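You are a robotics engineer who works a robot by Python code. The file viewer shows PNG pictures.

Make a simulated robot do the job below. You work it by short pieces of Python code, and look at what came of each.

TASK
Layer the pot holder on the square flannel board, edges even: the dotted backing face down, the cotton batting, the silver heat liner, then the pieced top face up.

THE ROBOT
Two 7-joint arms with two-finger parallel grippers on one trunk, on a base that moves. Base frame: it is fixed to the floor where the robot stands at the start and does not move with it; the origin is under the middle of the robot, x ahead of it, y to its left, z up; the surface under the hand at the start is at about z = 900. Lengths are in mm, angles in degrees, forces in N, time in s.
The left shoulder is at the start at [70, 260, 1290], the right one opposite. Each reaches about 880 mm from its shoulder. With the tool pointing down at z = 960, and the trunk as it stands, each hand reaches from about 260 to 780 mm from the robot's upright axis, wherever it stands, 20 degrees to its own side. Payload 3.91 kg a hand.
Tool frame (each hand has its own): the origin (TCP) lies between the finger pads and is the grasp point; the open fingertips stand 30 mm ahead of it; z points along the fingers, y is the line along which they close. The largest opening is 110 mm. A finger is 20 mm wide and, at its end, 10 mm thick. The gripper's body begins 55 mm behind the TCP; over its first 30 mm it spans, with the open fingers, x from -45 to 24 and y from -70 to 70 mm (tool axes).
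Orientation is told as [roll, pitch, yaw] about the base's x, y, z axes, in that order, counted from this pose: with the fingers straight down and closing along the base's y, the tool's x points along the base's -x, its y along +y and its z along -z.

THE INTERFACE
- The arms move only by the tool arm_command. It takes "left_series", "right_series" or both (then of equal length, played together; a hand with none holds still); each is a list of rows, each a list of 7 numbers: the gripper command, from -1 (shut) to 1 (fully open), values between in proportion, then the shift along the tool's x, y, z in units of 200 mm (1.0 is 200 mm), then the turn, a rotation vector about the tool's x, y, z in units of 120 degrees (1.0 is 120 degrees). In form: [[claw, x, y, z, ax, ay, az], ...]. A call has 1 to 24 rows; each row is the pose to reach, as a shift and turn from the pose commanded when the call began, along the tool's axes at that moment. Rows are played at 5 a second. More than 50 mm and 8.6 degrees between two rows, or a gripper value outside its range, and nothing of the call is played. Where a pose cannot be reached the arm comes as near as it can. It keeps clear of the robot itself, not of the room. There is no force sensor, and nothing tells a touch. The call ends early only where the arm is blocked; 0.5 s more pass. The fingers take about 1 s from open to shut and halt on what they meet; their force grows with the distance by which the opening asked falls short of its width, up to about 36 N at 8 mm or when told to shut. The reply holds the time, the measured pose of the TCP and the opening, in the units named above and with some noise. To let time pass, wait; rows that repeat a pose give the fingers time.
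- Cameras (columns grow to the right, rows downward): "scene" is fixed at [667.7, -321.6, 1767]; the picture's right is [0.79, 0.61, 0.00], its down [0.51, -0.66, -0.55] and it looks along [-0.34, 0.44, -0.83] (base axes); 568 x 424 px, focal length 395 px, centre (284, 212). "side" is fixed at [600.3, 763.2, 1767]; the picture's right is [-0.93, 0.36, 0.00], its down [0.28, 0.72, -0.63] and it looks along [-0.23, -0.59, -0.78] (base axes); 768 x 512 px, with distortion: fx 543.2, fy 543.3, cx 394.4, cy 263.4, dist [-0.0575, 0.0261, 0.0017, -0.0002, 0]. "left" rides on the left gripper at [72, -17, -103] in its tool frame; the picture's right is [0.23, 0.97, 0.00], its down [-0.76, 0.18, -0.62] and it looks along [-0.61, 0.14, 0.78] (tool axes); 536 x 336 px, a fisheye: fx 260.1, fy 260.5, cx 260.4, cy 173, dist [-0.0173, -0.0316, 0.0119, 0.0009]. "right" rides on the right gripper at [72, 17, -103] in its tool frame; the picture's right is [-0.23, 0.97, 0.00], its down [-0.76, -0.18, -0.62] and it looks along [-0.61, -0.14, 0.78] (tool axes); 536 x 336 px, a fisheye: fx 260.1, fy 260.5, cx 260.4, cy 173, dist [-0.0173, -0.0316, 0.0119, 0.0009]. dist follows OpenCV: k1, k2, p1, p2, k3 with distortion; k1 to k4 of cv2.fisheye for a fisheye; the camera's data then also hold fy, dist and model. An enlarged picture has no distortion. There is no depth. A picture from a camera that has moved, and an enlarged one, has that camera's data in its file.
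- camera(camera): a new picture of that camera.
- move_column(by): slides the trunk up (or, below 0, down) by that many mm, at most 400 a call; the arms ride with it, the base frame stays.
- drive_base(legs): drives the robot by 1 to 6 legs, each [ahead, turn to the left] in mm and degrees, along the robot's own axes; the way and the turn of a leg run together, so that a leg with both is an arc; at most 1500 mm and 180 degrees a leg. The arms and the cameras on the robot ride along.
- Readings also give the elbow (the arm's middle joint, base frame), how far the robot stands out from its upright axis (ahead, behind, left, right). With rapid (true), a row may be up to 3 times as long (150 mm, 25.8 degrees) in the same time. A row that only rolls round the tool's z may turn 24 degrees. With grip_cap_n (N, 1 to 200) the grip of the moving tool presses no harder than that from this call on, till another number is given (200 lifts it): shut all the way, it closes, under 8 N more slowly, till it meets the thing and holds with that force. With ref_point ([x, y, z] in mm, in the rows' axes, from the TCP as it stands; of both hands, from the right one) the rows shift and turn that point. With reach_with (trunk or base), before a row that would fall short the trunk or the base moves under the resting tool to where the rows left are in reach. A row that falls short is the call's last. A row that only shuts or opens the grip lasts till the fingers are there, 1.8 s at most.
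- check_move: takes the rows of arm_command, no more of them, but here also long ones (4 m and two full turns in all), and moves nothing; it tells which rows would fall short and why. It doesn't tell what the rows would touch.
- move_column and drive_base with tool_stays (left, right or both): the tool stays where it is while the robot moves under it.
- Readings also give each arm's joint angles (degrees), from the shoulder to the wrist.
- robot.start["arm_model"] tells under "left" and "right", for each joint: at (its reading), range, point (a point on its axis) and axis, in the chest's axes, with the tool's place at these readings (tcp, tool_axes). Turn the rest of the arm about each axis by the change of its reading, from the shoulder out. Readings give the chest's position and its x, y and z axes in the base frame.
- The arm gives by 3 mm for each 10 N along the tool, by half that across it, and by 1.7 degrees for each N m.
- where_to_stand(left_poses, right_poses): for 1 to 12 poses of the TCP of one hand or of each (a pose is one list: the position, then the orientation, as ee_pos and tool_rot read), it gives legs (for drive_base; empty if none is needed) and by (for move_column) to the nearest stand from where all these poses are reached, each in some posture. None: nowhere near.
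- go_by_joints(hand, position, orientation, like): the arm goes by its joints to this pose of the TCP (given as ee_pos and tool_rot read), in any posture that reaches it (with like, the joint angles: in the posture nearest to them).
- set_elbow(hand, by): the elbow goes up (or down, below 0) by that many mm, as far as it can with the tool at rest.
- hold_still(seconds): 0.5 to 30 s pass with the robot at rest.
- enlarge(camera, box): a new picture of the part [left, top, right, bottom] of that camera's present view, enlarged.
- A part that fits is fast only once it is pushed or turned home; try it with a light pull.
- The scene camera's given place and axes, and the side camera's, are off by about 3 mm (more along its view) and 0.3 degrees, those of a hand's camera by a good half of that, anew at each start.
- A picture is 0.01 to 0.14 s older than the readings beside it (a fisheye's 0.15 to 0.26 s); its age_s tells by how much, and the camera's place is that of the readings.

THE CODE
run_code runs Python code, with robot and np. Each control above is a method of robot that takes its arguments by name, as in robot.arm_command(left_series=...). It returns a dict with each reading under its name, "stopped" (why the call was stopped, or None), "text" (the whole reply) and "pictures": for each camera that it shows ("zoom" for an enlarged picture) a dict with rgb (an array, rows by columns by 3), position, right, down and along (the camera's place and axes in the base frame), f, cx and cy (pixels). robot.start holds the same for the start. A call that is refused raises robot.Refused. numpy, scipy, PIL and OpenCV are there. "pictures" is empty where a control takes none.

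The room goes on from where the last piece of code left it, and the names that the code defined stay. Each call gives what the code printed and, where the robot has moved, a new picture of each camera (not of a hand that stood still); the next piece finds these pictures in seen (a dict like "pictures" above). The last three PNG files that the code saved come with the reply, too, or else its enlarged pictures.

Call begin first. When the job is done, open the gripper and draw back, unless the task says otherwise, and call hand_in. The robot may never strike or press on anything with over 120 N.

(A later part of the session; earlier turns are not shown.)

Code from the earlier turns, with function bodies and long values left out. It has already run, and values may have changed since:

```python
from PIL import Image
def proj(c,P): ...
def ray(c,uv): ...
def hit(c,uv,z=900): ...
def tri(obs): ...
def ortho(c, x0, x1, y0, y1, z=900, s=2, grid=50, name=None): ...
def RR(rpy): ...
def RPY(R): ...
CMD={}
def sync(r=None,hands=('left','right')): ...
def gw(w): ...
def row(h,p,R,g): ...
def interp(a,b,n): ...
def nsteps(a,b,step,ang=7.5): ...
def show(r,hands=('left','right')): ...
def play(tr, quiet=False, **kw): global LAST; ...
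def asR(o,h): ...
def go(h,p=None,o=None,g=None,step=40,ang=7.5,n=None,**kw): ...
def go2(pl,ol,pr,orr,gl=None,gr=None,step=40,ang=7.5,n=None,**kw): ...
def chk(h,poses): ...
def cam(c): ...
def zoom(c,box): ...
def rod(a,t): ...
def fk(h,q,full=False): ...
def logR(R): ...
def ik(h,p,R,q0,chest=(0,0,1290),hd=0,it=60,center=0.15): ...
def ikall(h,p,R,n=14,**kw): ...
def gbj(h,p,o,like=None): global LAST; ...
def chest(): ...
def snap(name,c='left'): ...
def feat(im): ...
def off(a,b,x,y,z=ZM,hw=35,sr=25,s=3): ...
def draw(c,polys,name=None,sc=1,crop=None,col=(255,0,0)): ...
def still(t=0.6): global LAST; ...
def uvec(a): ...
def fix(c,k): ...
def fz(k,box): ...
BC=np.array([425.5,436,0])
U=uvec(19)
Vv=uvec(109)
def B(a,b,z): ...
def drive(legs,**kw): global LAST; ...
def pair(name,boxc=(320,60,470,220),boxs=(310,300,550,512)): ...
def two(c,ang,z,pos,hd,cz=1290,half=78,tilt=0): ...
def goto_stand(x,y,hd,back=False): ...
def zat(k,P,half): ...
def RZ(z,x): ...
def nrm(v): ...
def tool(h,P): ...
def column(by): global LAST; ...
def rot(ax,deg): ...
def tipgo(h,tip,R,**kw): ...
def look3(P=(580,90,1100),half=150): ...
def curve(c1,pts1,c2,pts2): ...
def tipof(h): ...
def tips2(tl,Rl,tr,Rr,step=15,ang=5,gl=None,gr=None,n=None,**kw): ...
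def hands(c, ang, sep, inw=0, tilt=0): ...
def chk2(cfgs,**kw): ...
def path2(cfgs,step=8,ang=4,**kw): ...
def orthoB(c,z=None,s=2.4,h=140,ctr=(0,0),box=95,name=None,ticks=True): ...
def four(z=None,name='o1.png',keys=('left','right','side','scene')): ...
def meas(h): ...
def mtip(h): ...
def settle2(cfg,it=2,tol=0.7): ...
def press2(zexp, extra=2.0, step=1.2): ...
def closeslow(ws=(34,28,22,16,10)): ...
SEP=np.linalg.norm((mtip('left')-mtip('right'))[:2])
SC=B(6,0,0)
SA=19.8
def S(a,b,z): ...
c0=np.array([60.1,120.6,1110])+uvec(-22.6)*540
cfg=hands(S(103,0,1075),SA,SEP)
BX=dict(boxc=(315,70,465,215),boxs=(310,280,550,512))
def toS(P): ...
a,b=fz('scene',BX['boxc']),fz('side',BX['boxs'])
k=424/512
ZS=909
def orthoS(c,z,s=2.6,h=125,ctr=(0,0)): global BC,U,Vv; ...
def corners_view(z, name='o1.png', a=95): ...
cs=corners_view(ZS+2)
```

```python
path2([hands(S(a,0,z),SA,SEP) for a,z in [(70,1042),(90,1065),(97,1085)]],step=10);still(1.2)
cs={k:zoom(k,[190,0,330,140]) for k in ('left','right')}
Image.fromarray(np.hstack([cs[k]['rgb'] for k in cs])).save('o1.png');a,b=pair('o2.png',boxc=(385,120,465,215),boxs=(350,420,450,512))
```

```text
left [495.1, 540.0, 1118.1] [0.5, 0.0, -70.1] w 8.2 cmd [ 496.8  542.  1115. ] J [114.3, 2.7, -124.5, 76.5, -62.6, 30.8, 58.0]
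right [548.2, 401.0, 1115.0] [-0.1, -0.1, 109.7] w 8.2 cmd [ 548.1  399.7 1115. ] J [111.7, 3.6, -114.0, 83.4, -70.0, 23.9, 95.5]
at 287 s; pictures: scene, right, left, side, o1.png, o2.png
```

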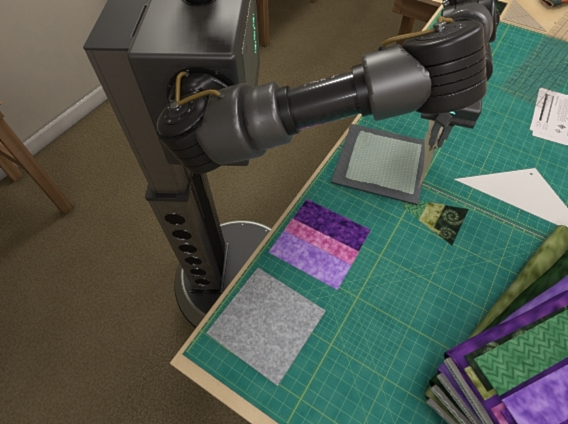

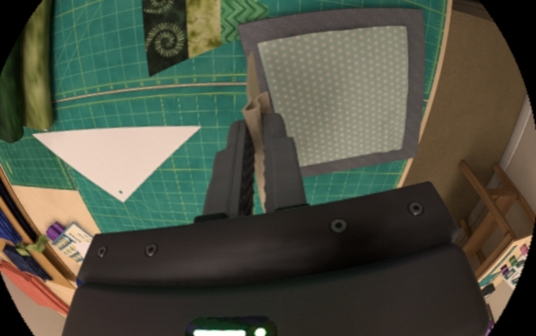

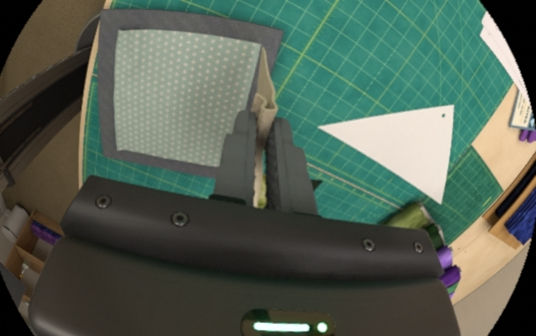

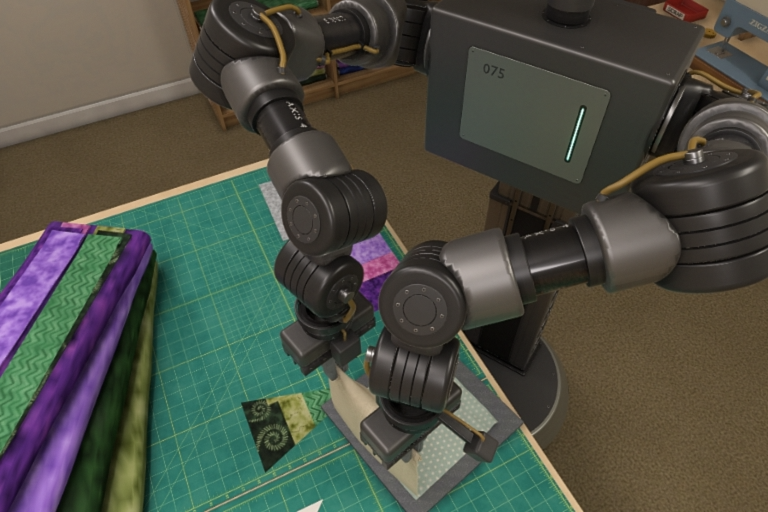

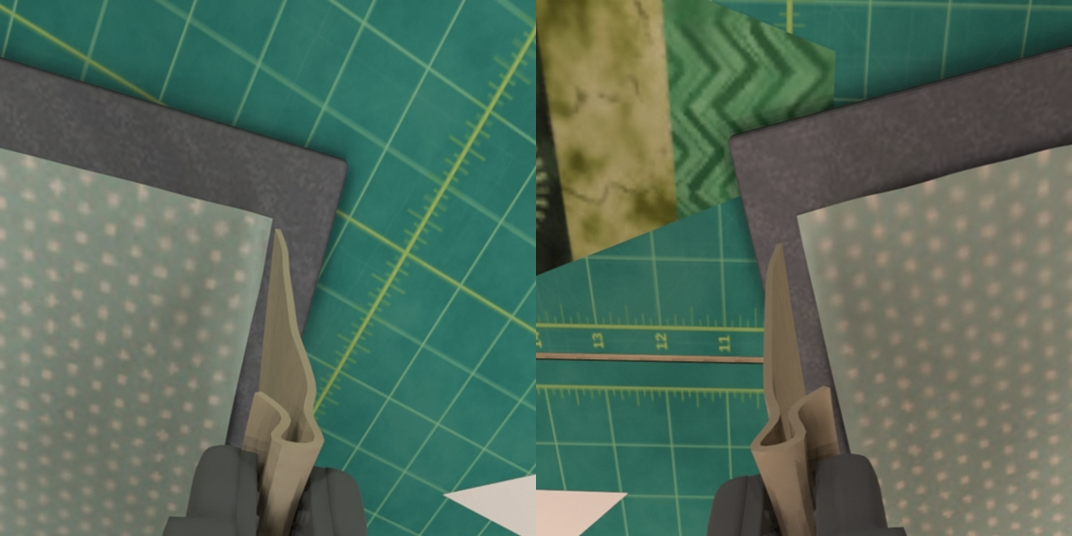

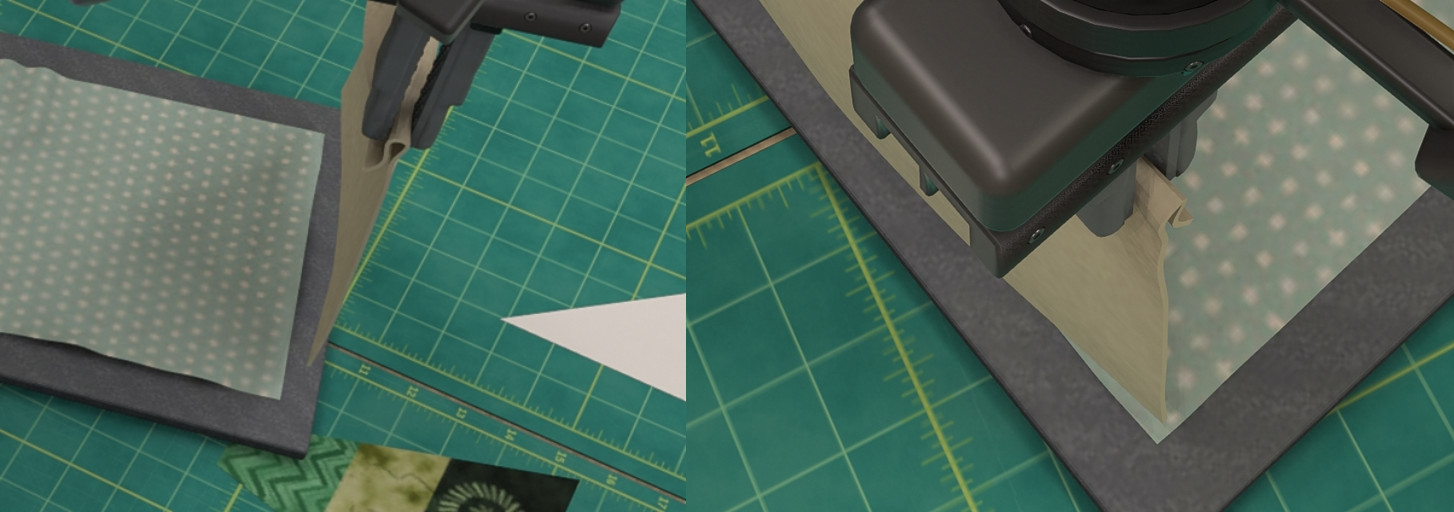

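```python
for o in ([(cs['left'],(278,229)),(b,(480,422))],[(cs['right'],(243,244)),(a,(309*k,366*k))],
          [(cs['left'],(272,218)),(b,(472,444)),(a,(324*k,133*k))],[(cs['right'],(261,215)),(a,(280*k,399*k))]):
    P,res=tri(o);print(toS(P),res)
print(toS(mtip('left')),toS(mtip('right')))
```

```text
[ 94.1  98.4 943.6] [array([ 0.7, -3.9]), array([-2.9, -3.7])]
[102.2 -93.7 938.2] [array([ 1.7, -0.2]), array([1. , 0.2])]
[ 93.4  94.7 909.2] [array([ 0.9, -2.5]), array([-5.9, -0.8]), array([-1.7, -1. ])]
[ 95.7 -96.2 911.5] [array([ 1.6, -0.1]), array([0.9, 0.3])]
[  96.9   76.  1087.2] [  97.6  -74.4 1084.6]
at 287 s; pictures: none, as the robot has not moved
```

```python
path2([hands(S(109,0,1066),SA,SEP)],step=6);cfg=hands(S(109,0,1059),SA,SEP);path2([cfg],step=3);settle2(cfg,it=1);still(0.8)
path2([hands(S(a,0,z),SA,SEP,0,t) for a,z,t in [(107,1054,0),(95,1053,-3),(80,1051.5,-6),(58,1046,-10)]],step=5);still(0.6)
print(toS(mtip('left')),toS(mtip('right')))
cs=corners_view(ZS+1);pair('o2.png',**BX)
```

```text
left [507.7, 546.6, 1098.5] [0.3, -0.1, -70.2] w 8.2 cmd [ 508.1  546.  1096. ] J [111.7, 1.0, -126.0, 72.2, -61.8, 30.9, 56.2]
right [560.0, 403.7, 1095.7] [-0.1, -0.1, 109.8] w 8.2 cmd [ 559.3  403.7 1096. ] J [109.6, 3.1, -115.5, 80.5, -69.0, 23.1, 93.2]
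left [507.2, 546.0, 1091.2] [0.4, -0.1, -70.2] w 8.2 cmd [ 508.1  546.  1089. ] J [111.1, 1.0, -126.1, 72.0, -61.5, 30.5, 56.1]
right [559.9, 403.7, 1089.1] [-0.2, -0.1, 109.7] w 8.2 cmd [ 559.3  403.7 1089. ] J [109.8, 2.8, -117.3, 81.0, -66.9, 23.4, 94.2]
err [-0.1 -1.1  0.1] [-0.7  1.4 -0.3]
left [465.5, 530.7, 1077.2] [-10.0, 0.0, -70.2] w 8.2 cmd [ 465.   530.5 1075.5] J [110.5, 0.6, -127.6, 74.9, -64.8, 37.4, 56.3]
right [516.3, 388.4, 1074.8] [9.9, 0.4, 109.6] w 8.2 cmd [ 516.3  388.2 1075.5] J [106.7, 3.6, -114.1, 83.1, -68.3, 29.1, 95.8]
[  58.6   75.6 1047.7] [  58.2  -75.6 1045.1]
at 296 s; pictures: scene, right, left, side, o1.png, o2.png
```

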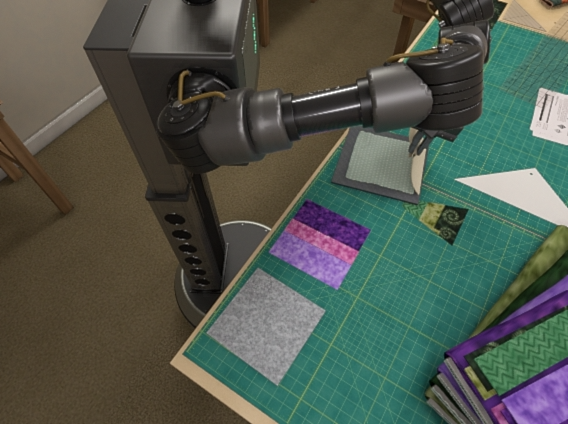

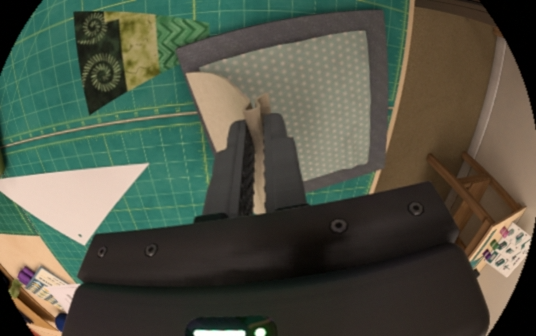

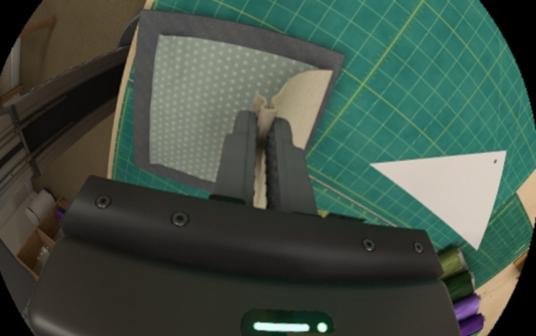

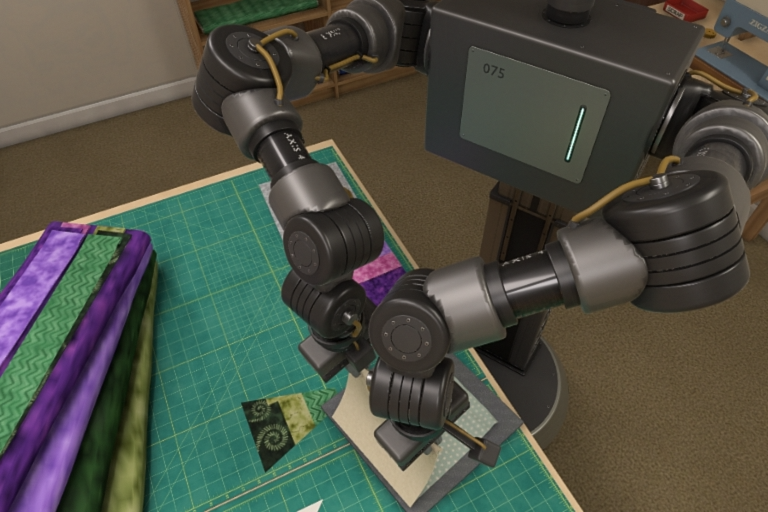

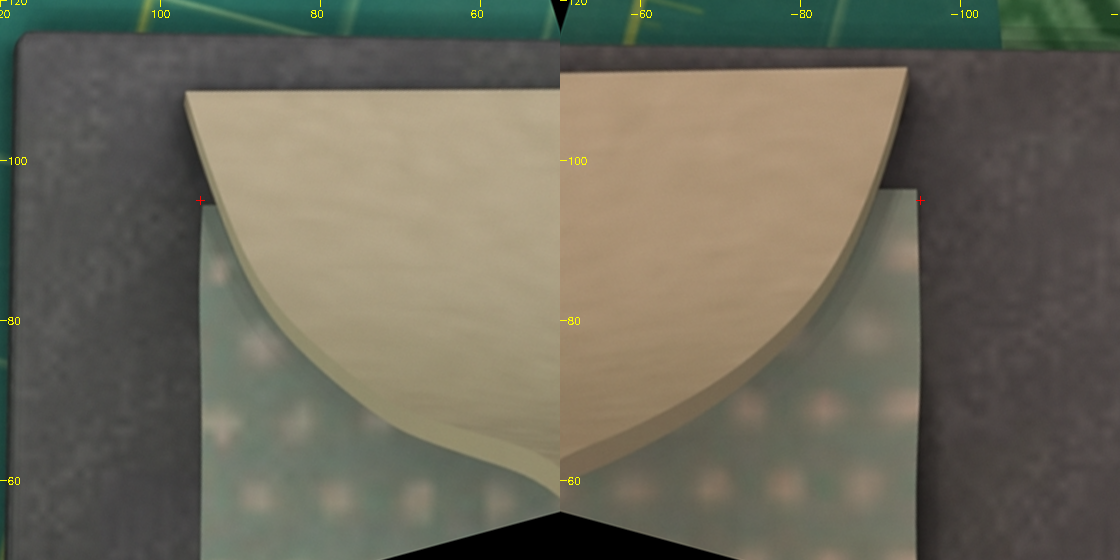

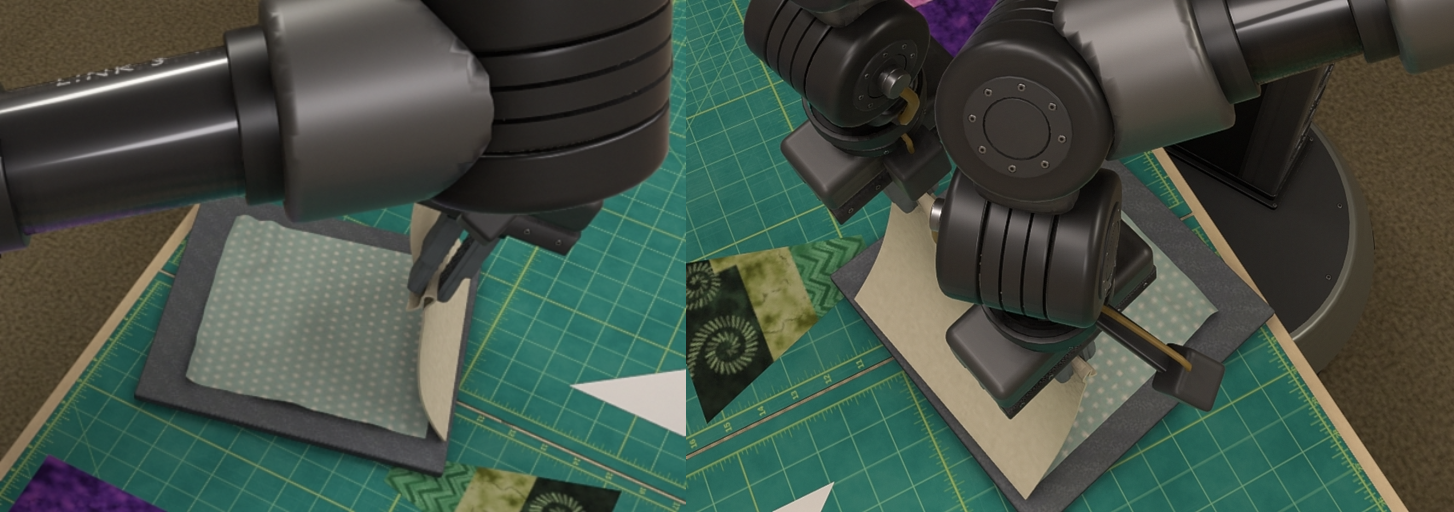

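```python
path2([hands(S(a,0,z),SA,SEP,0,t) for a,z,t in [(40,1038,-10),(28,1033,-10)]],step=4);still(0.6)
print(toS(mtip('left')),toS(mtip('right')))
cs=corners_view(ZS+2)
```

```text
left [436.7, 520.6, 1063.8] [-10.0, 0.0, -70.2] w 8.2 cmd [ 436.8  520.4 1062.5] J [109.8, 4.7, -124.4, 84.3, -64.3, 31.5, 61.6]
right [489.4, 379.4, 1063.8] [9.8, 0.3, 109.7] w 8.2 cmd [ 488.   378.  1062.5] J [105.0, 4.6, -111.6, 89.7, -67.9, 24.8, 101.6]
[  28.2   76.  1034.3] [  30.   -74.8 1033.9]
at 299 s; pictures: scene, right, left, side, o1.png
```

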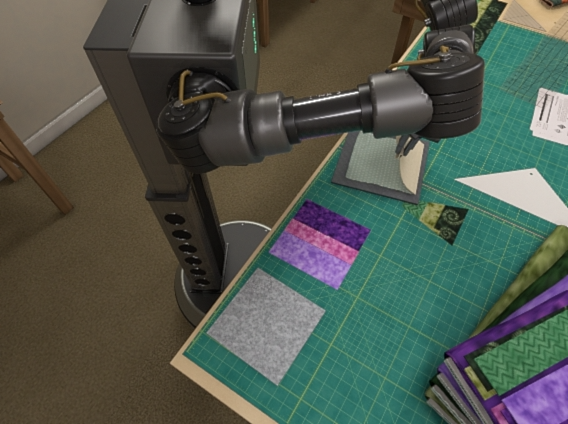

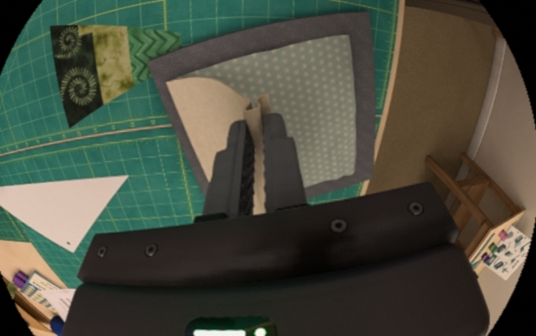

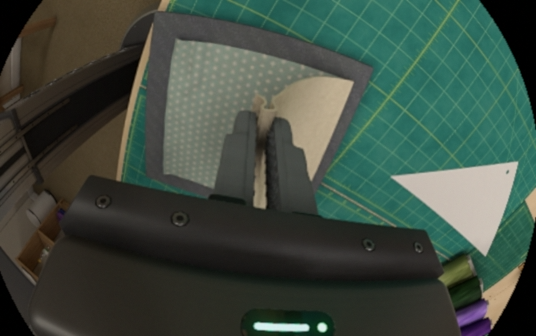

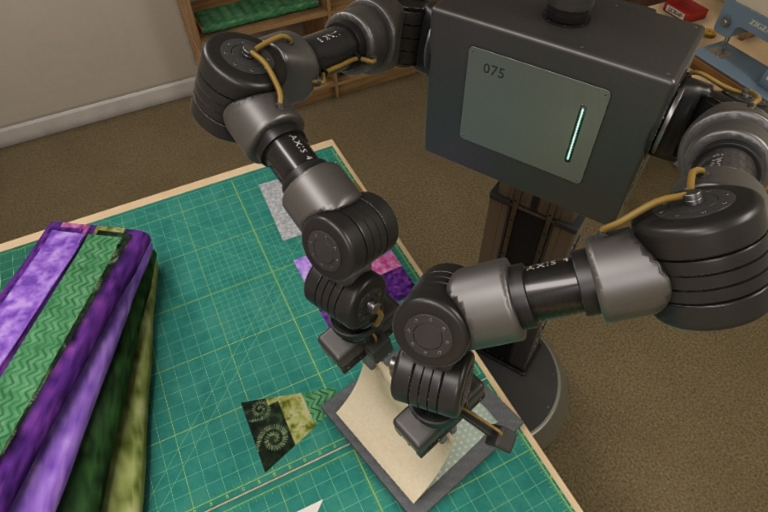

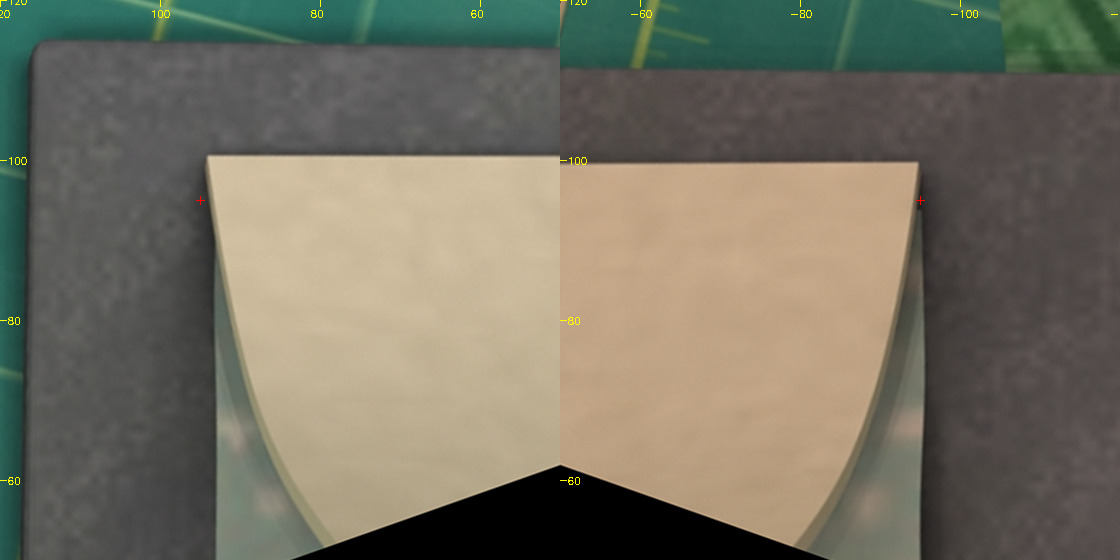

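```python
path2([hands(S(a,0,z),SA,SEP,0,t) for a,z,t in [(22,1033,-10)]],step=3);still(0.5)
print(toS(mtip('left')),toS(mtip('right')))
cs=corners_view(ZS+2,'o1.png')
path2([hands(S(a,0,z),SA,SEP,0,t) for a,z,t in [(16,1018,-10),(0,990,-8),(-20,960,-5)]],step=6);still(0.5)
print(toS(mtip('left')),toS(mtip('right')))
cs=corners_view(ZS+2,'o2.png')
```

```text
left [430.7, 518.2, 1063.4] [-9.9, 0.0, -70.2] w 8.2 cmd [ 431.2  518.3 1062.5] J [109.9, 5.7, -123.9, 86.3, -64.3, 30.5, 62.6]
right [482.1, 376.0, 1062.4] [9.9, 0.4, 109.7] w 8.2 cmd [ 482.4  376.  1062.5] J [104.9, 4.7, -111.1, 91.1, -67.9, 24.1, 102.9]
[  21.5   75.6 1034. ] [  22.   -75.8 1032.8]
left [389.3, 502.7, 991.5] [-5.1, 0.1, -70.3] w 8.2 cmd [389.2 503.2 989.9] J [103.4, 10.6, -123.8, 100.2, -58.8, 12.6, 71.6]
right [441.1, 359.8, 990.0] [5.1, 0.0, 109.8] w 8.2 cmd [440.4 360.9 989.9] J [97.9, 2.9, -113.1, 100.3, -64.3, 8.5, 112.7]
[-20.6  75.3 961.5] [-19.5 -76.6 959.9]
at 305 s; pictures: scene, right, left, side, o1.png, o2.png
```

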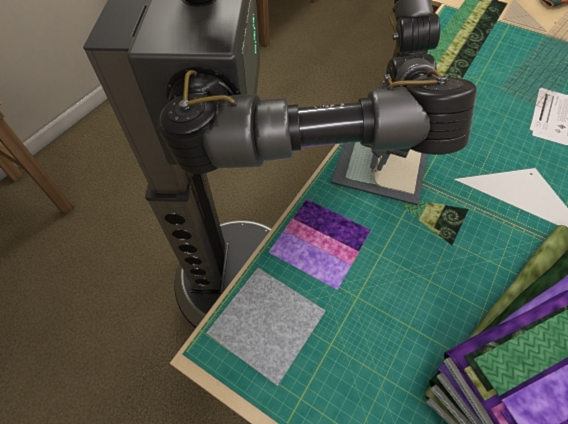

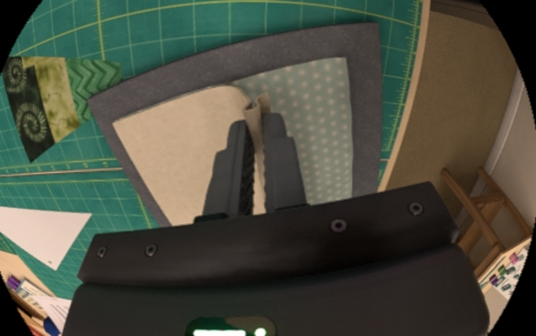

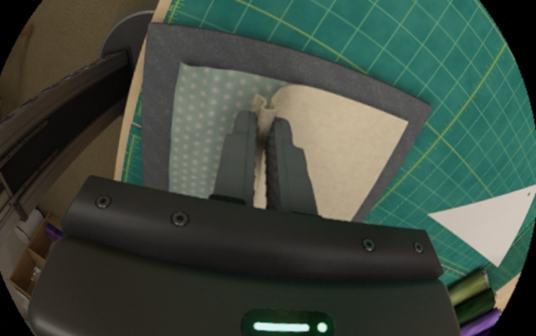

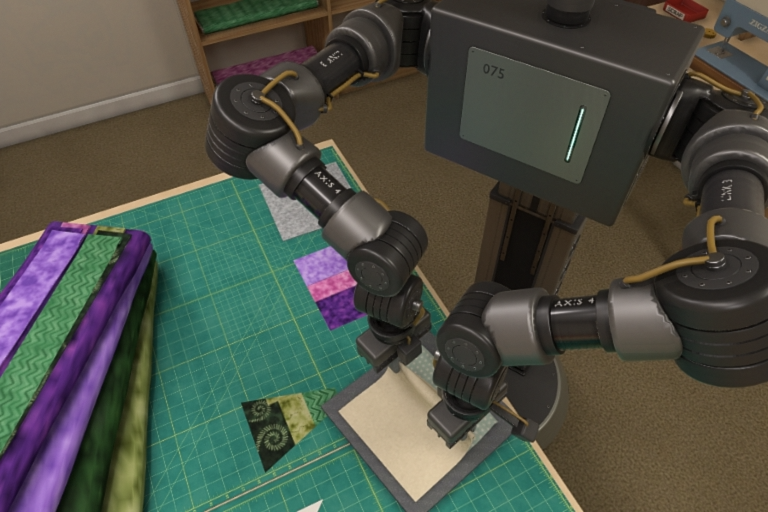

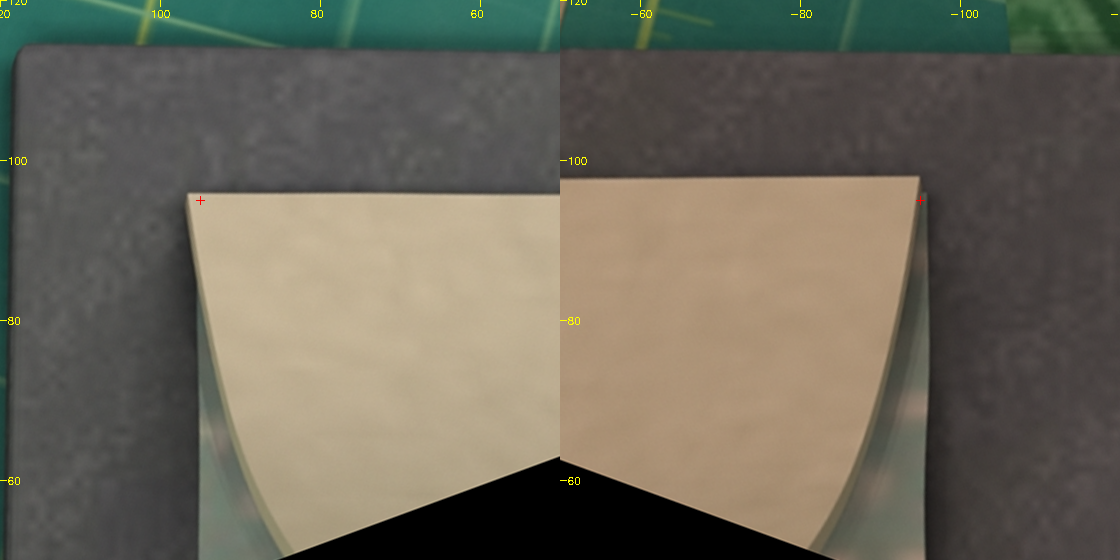

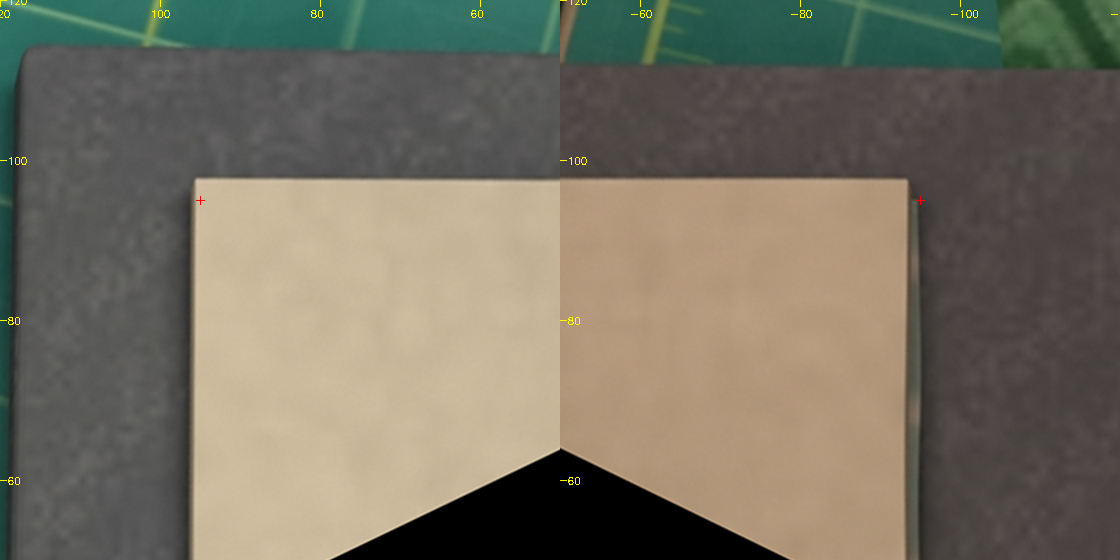

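```python
path2([hands(S(a,0,z),SA,SEP,0,t) for a,z,t in [(-38,940,-2),(-50,924,0)]],step=5)
cfg=hands(S(-51.5,0,919),SA,SEP);tips2(*cfg,n=2);settle2(cfg)
def flapview(name='o1.png'):
    a=zoom('left',[180,40,340,170]);b=zoom('right',[180,40,340,170])
    Image.fromarray(np.hstack([a['rgb'],b['rgb']])).save(name);return a,b
flapview('o1.png')
press2(912.5,extra=0.8,step=1.2)
flapview('o2.png');print(toS(mtip('left')),toS(mtip('right')))
```

```text
left [358.7, 492.4, 954.3] [-0.1, -0.1, -70.2] w 8.2 cmd [358.5 492.2 954. ] J [100.0, 12.9, -125.7, 109.4, -55.4, -1.0, 77.2]
right [409.9, 348.2, 953.2] [-0.1, 0.0, 109.7] w 8.3 cmd [409.7 349.9 954. ] J [94.2, -0.8, -114.8, 105.7, -65.0, -2.5, 120.9]
left [356.7, 492.2, 949.2] [-0.1, -0.1, -70.2] w 8.2 cmd [357.1 491.7 949. ] J [99.4, 12.8, -125.9, 109.3, -55.3, -1.7, 77.2]
right [408.3, 350.4, 950.0] [-0.1, 0.1, 109.7] w 8.2 cmd [408.3 349.4 949. ] J [93.6, -1.1, -115.1, 105.2, -64.8, -2.9, 120.8]
err [0.3 0.9 0.7] [ 1.  -0.4 -0.3]
 left z 919.0 cmd 916.9 st 0.0 right z 918.7 cmd 917.1 st 0.0
 left z 915.8 cmd 915.7 st 0.0 right z 916.8 cmd 915.9 st 0.0
 left z 915.2 cmd 914.5 st 0.0 right z 914.7 cmd 914.7 st 0.0
 left z 914.1 cmd 913.3 st 0.0 right z 913.7 cmd 913.5 st 0.0
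 left z 913.0 cmd 912.1 st 0.0 right z 913.6 cmd 912.3 st 1.1
 left z 912.5 cmd 910.9 st 0.7 right z 913.7 cmd 912.3 st 1.1
 left z 912.5 cmd 909.7 st 1.9 right z 913.6 cmd 912.3 st 1.1
[-51.2  77.  912.5] [-53.2 -76.  913.6]
at 316 s; pictures: scene, right, left, side, o1.png, o2.png
```

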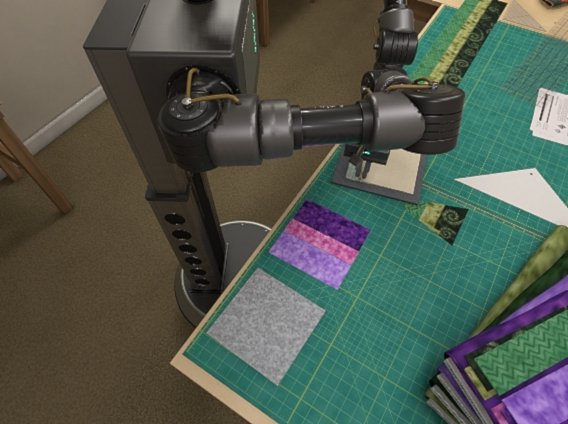

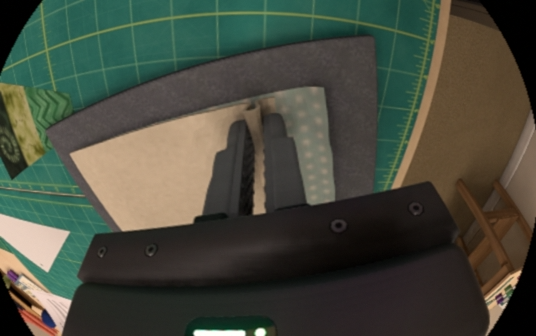

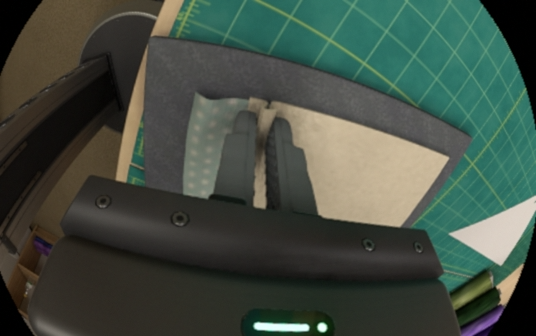

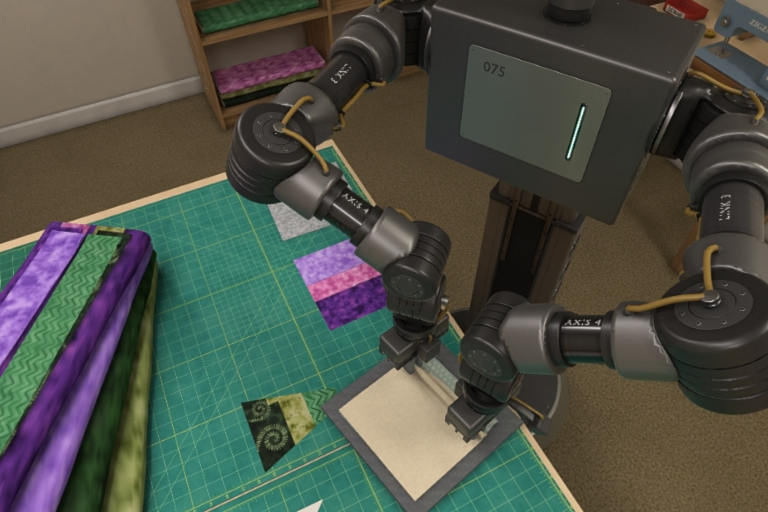

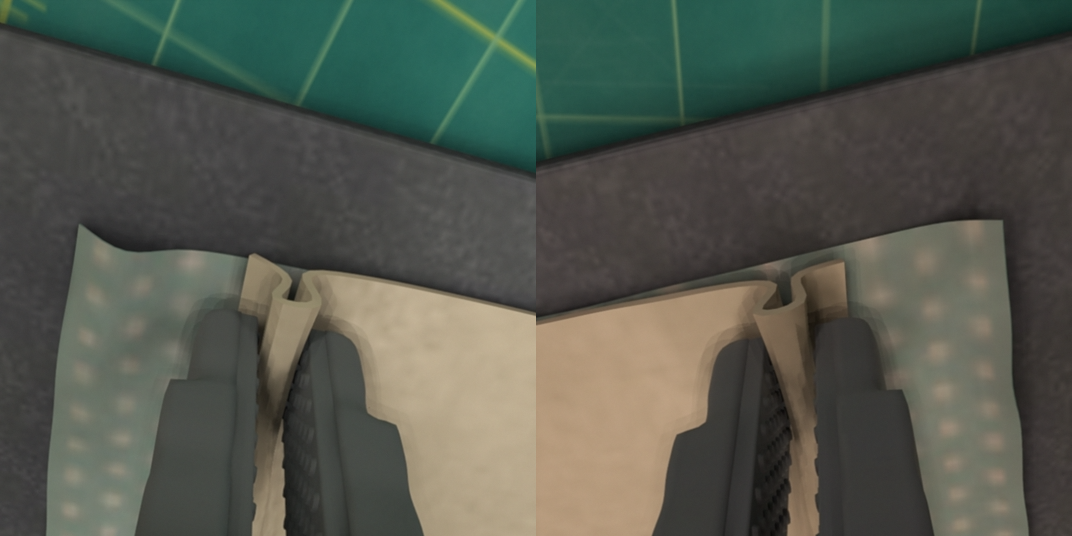

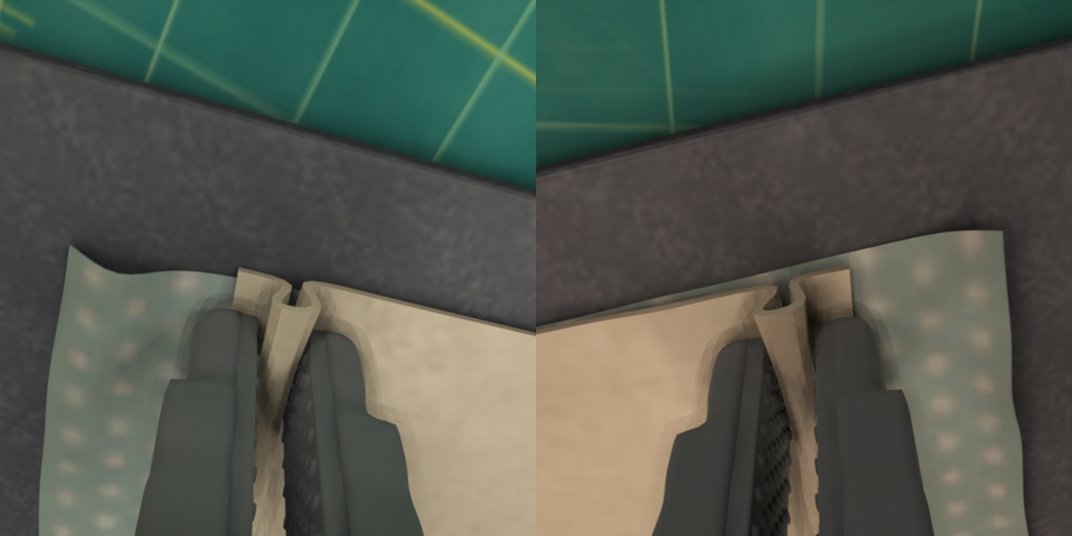

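```python
go2(CMD['left'][0]+[0,0,1.2],None,CMD['right'][0]+[0,0,-0.5],None,n=1)
def unpinch(w0,ws,rep=2):
    P0={h:CMD[h][0].copy() for h in CMD};u=uvec(SA)
    tr={h:[(P0[h]-u*(w-w0)/2,CMD[h][1],gw(w)) for w in ws for _ in range(rep)] for h in ('left','right')}
    return play(tr)
unpinch(8.2,[12,16,20,24]);flapview('o1.png')
unpinch(24,[28,32,36]);flapview('o2.png')
print(toS(mtip('left')),toS(mtip('right')))
```

```text
left [357.0, 493.0, 942.8] [-0.1, -0.1, -70.2] w 8.2 cmd [357.1 492.2 940.9] J [98.1, 12.7, -126.3, 108.2, -54.8, -2.5, 76.3]
right [406.7, 348.6, 943.3] [-0.1, 0.0, 109.7] w 8.2 cmd [407.6 349.  941.8] J [92.8, -1.5, -116.6, 104.6, -63.5, -3.8, 120.4]
left [350.1, 490.6, 942.0] [0.3, -0.1, -70.1] w 24.3 cmd [349.7 489.5 940.9] J [98.0, 13.3, -126.2, 110.1, -54.9, -4.0, 77.3]
right [400.7, 345.9, 941.9] [0.0, 0.1, 109.6] w 23.8 cmd [400.1 346.4 941.8] J [92.7, -1.9, -116.3, 105.6, -63.9, -4.2, 121.8]
left [343.6, 488.1, 942.3] [0.5, -0.1, -70.0] w 36.6 cmd [344.1 487.5 940.9] J [98.0, 13.6, -126.1, 111.5, -55.1, -4.9, 78.2]
right [397.2, 344.1, 942.5] [-0.2, -0.2, 109.6] w 36.1 cmd [394.5 344.3 941.8] J [92.5, -2.1, -116.1, 106.6, -64.2, -5.0, 123.1]
[-65.1  76.8 912.3] [-63.7 -76.7 912.5]
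at 321 s; pictures: scene, right, left, side, o1.png, o2.png
```

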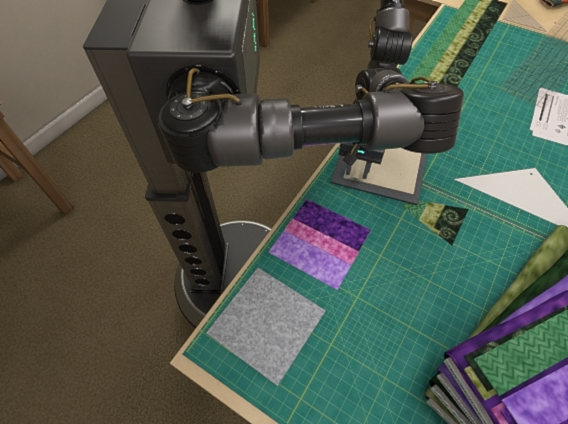

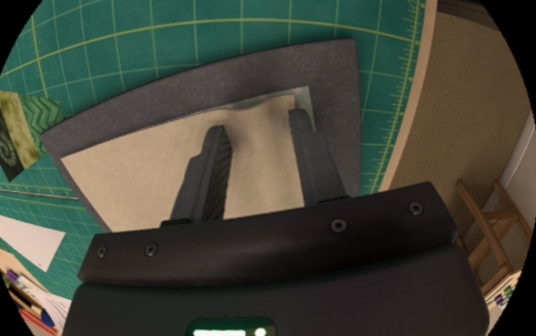

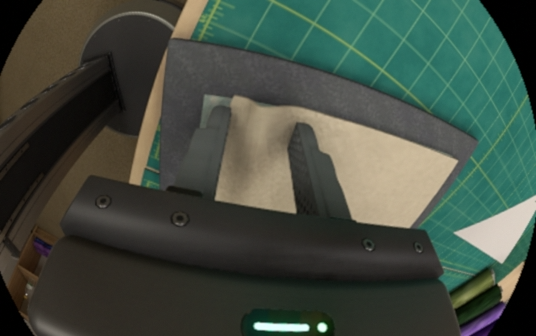

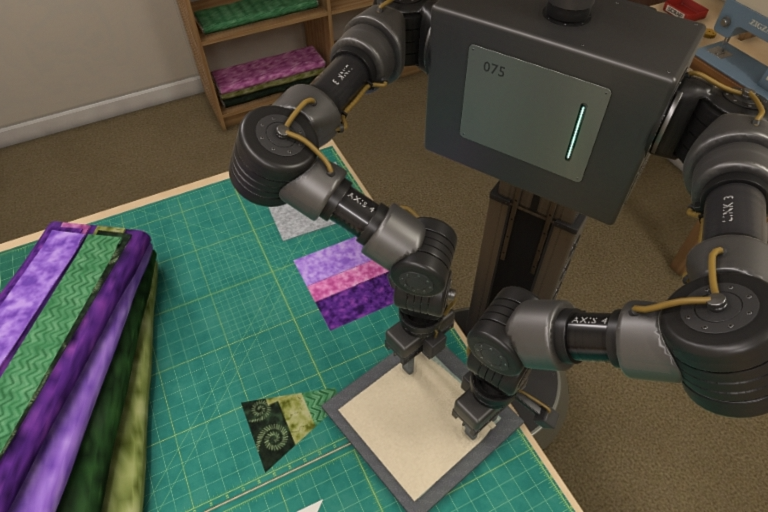

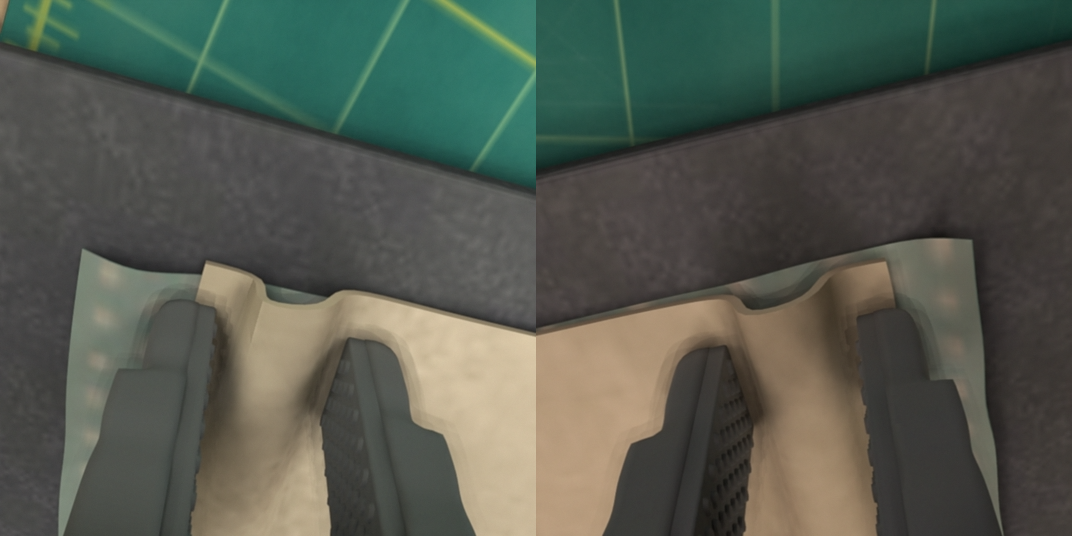

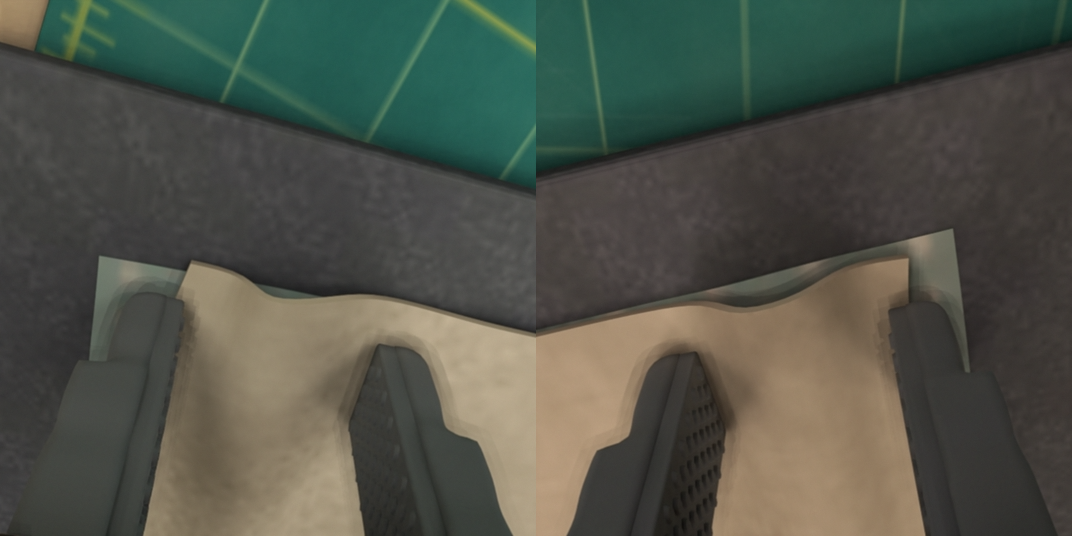

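```python
go2(CMD['left'][0]+[0,0,25],None,CMD['right'][0]+[0,0,25],None,step=5);still(1)
a,b=flapview('o2.png')
tips2(*hands(S(-20,0,1060),SA,340,10,0),step=25,gl=1,gr=1);still(0.8)
def survey(z,name='o1.png'):
    cs={k:zoom(k,[110,0,420,200]) for k in ('left','right')}
    cs['side']=fz('side',[330,320,530,512]);cs['scene']=fz('scene',[325,115,440,210])
    ims=[orthoS(cs[k],z) for k in cs];Image.fromarray(np.vstack([np.hstack(ims[:2]),np.hstack(ims[2:])])).save(name);return cs
cs=survey(911)
```

```text
left [344.1, 487.5, 966.5] [0.3, -0.1, -70.1] w 36.6 cmd [344.1 487.5 965.9] J [100.7, 14.2, -124.5, 113.6, -56.6, -2.7, 79.6]
right [395.0, 343.6, 967.9] [0.0, 0.0, 109.6] w 36.1 cmd [394.5 344.3 966.8] J [95.1, -1.5, -113.9, 108.9, -65.7, -2.8, 124.8]
left [351.5, 593.9, 1091.5] [0.0, -10.1, -70.1] w 110.1 cmd [ 353.   596.  1089.5] J [115.7, 31.4, -123.4, 106.5, -56.6, 21.0, 58.9]
right [472.2, 266.9, 1089.9] [0.0, -10.1, 109.7] w 109.9 cmd [ 471.7  266.3 1089.5] J [109.4, 24.9, -106.6, 128.5, -64.0, 3.8, 119.3]
at 327 s; pictures: scene, right, left, side, o2.png, o1.png
```

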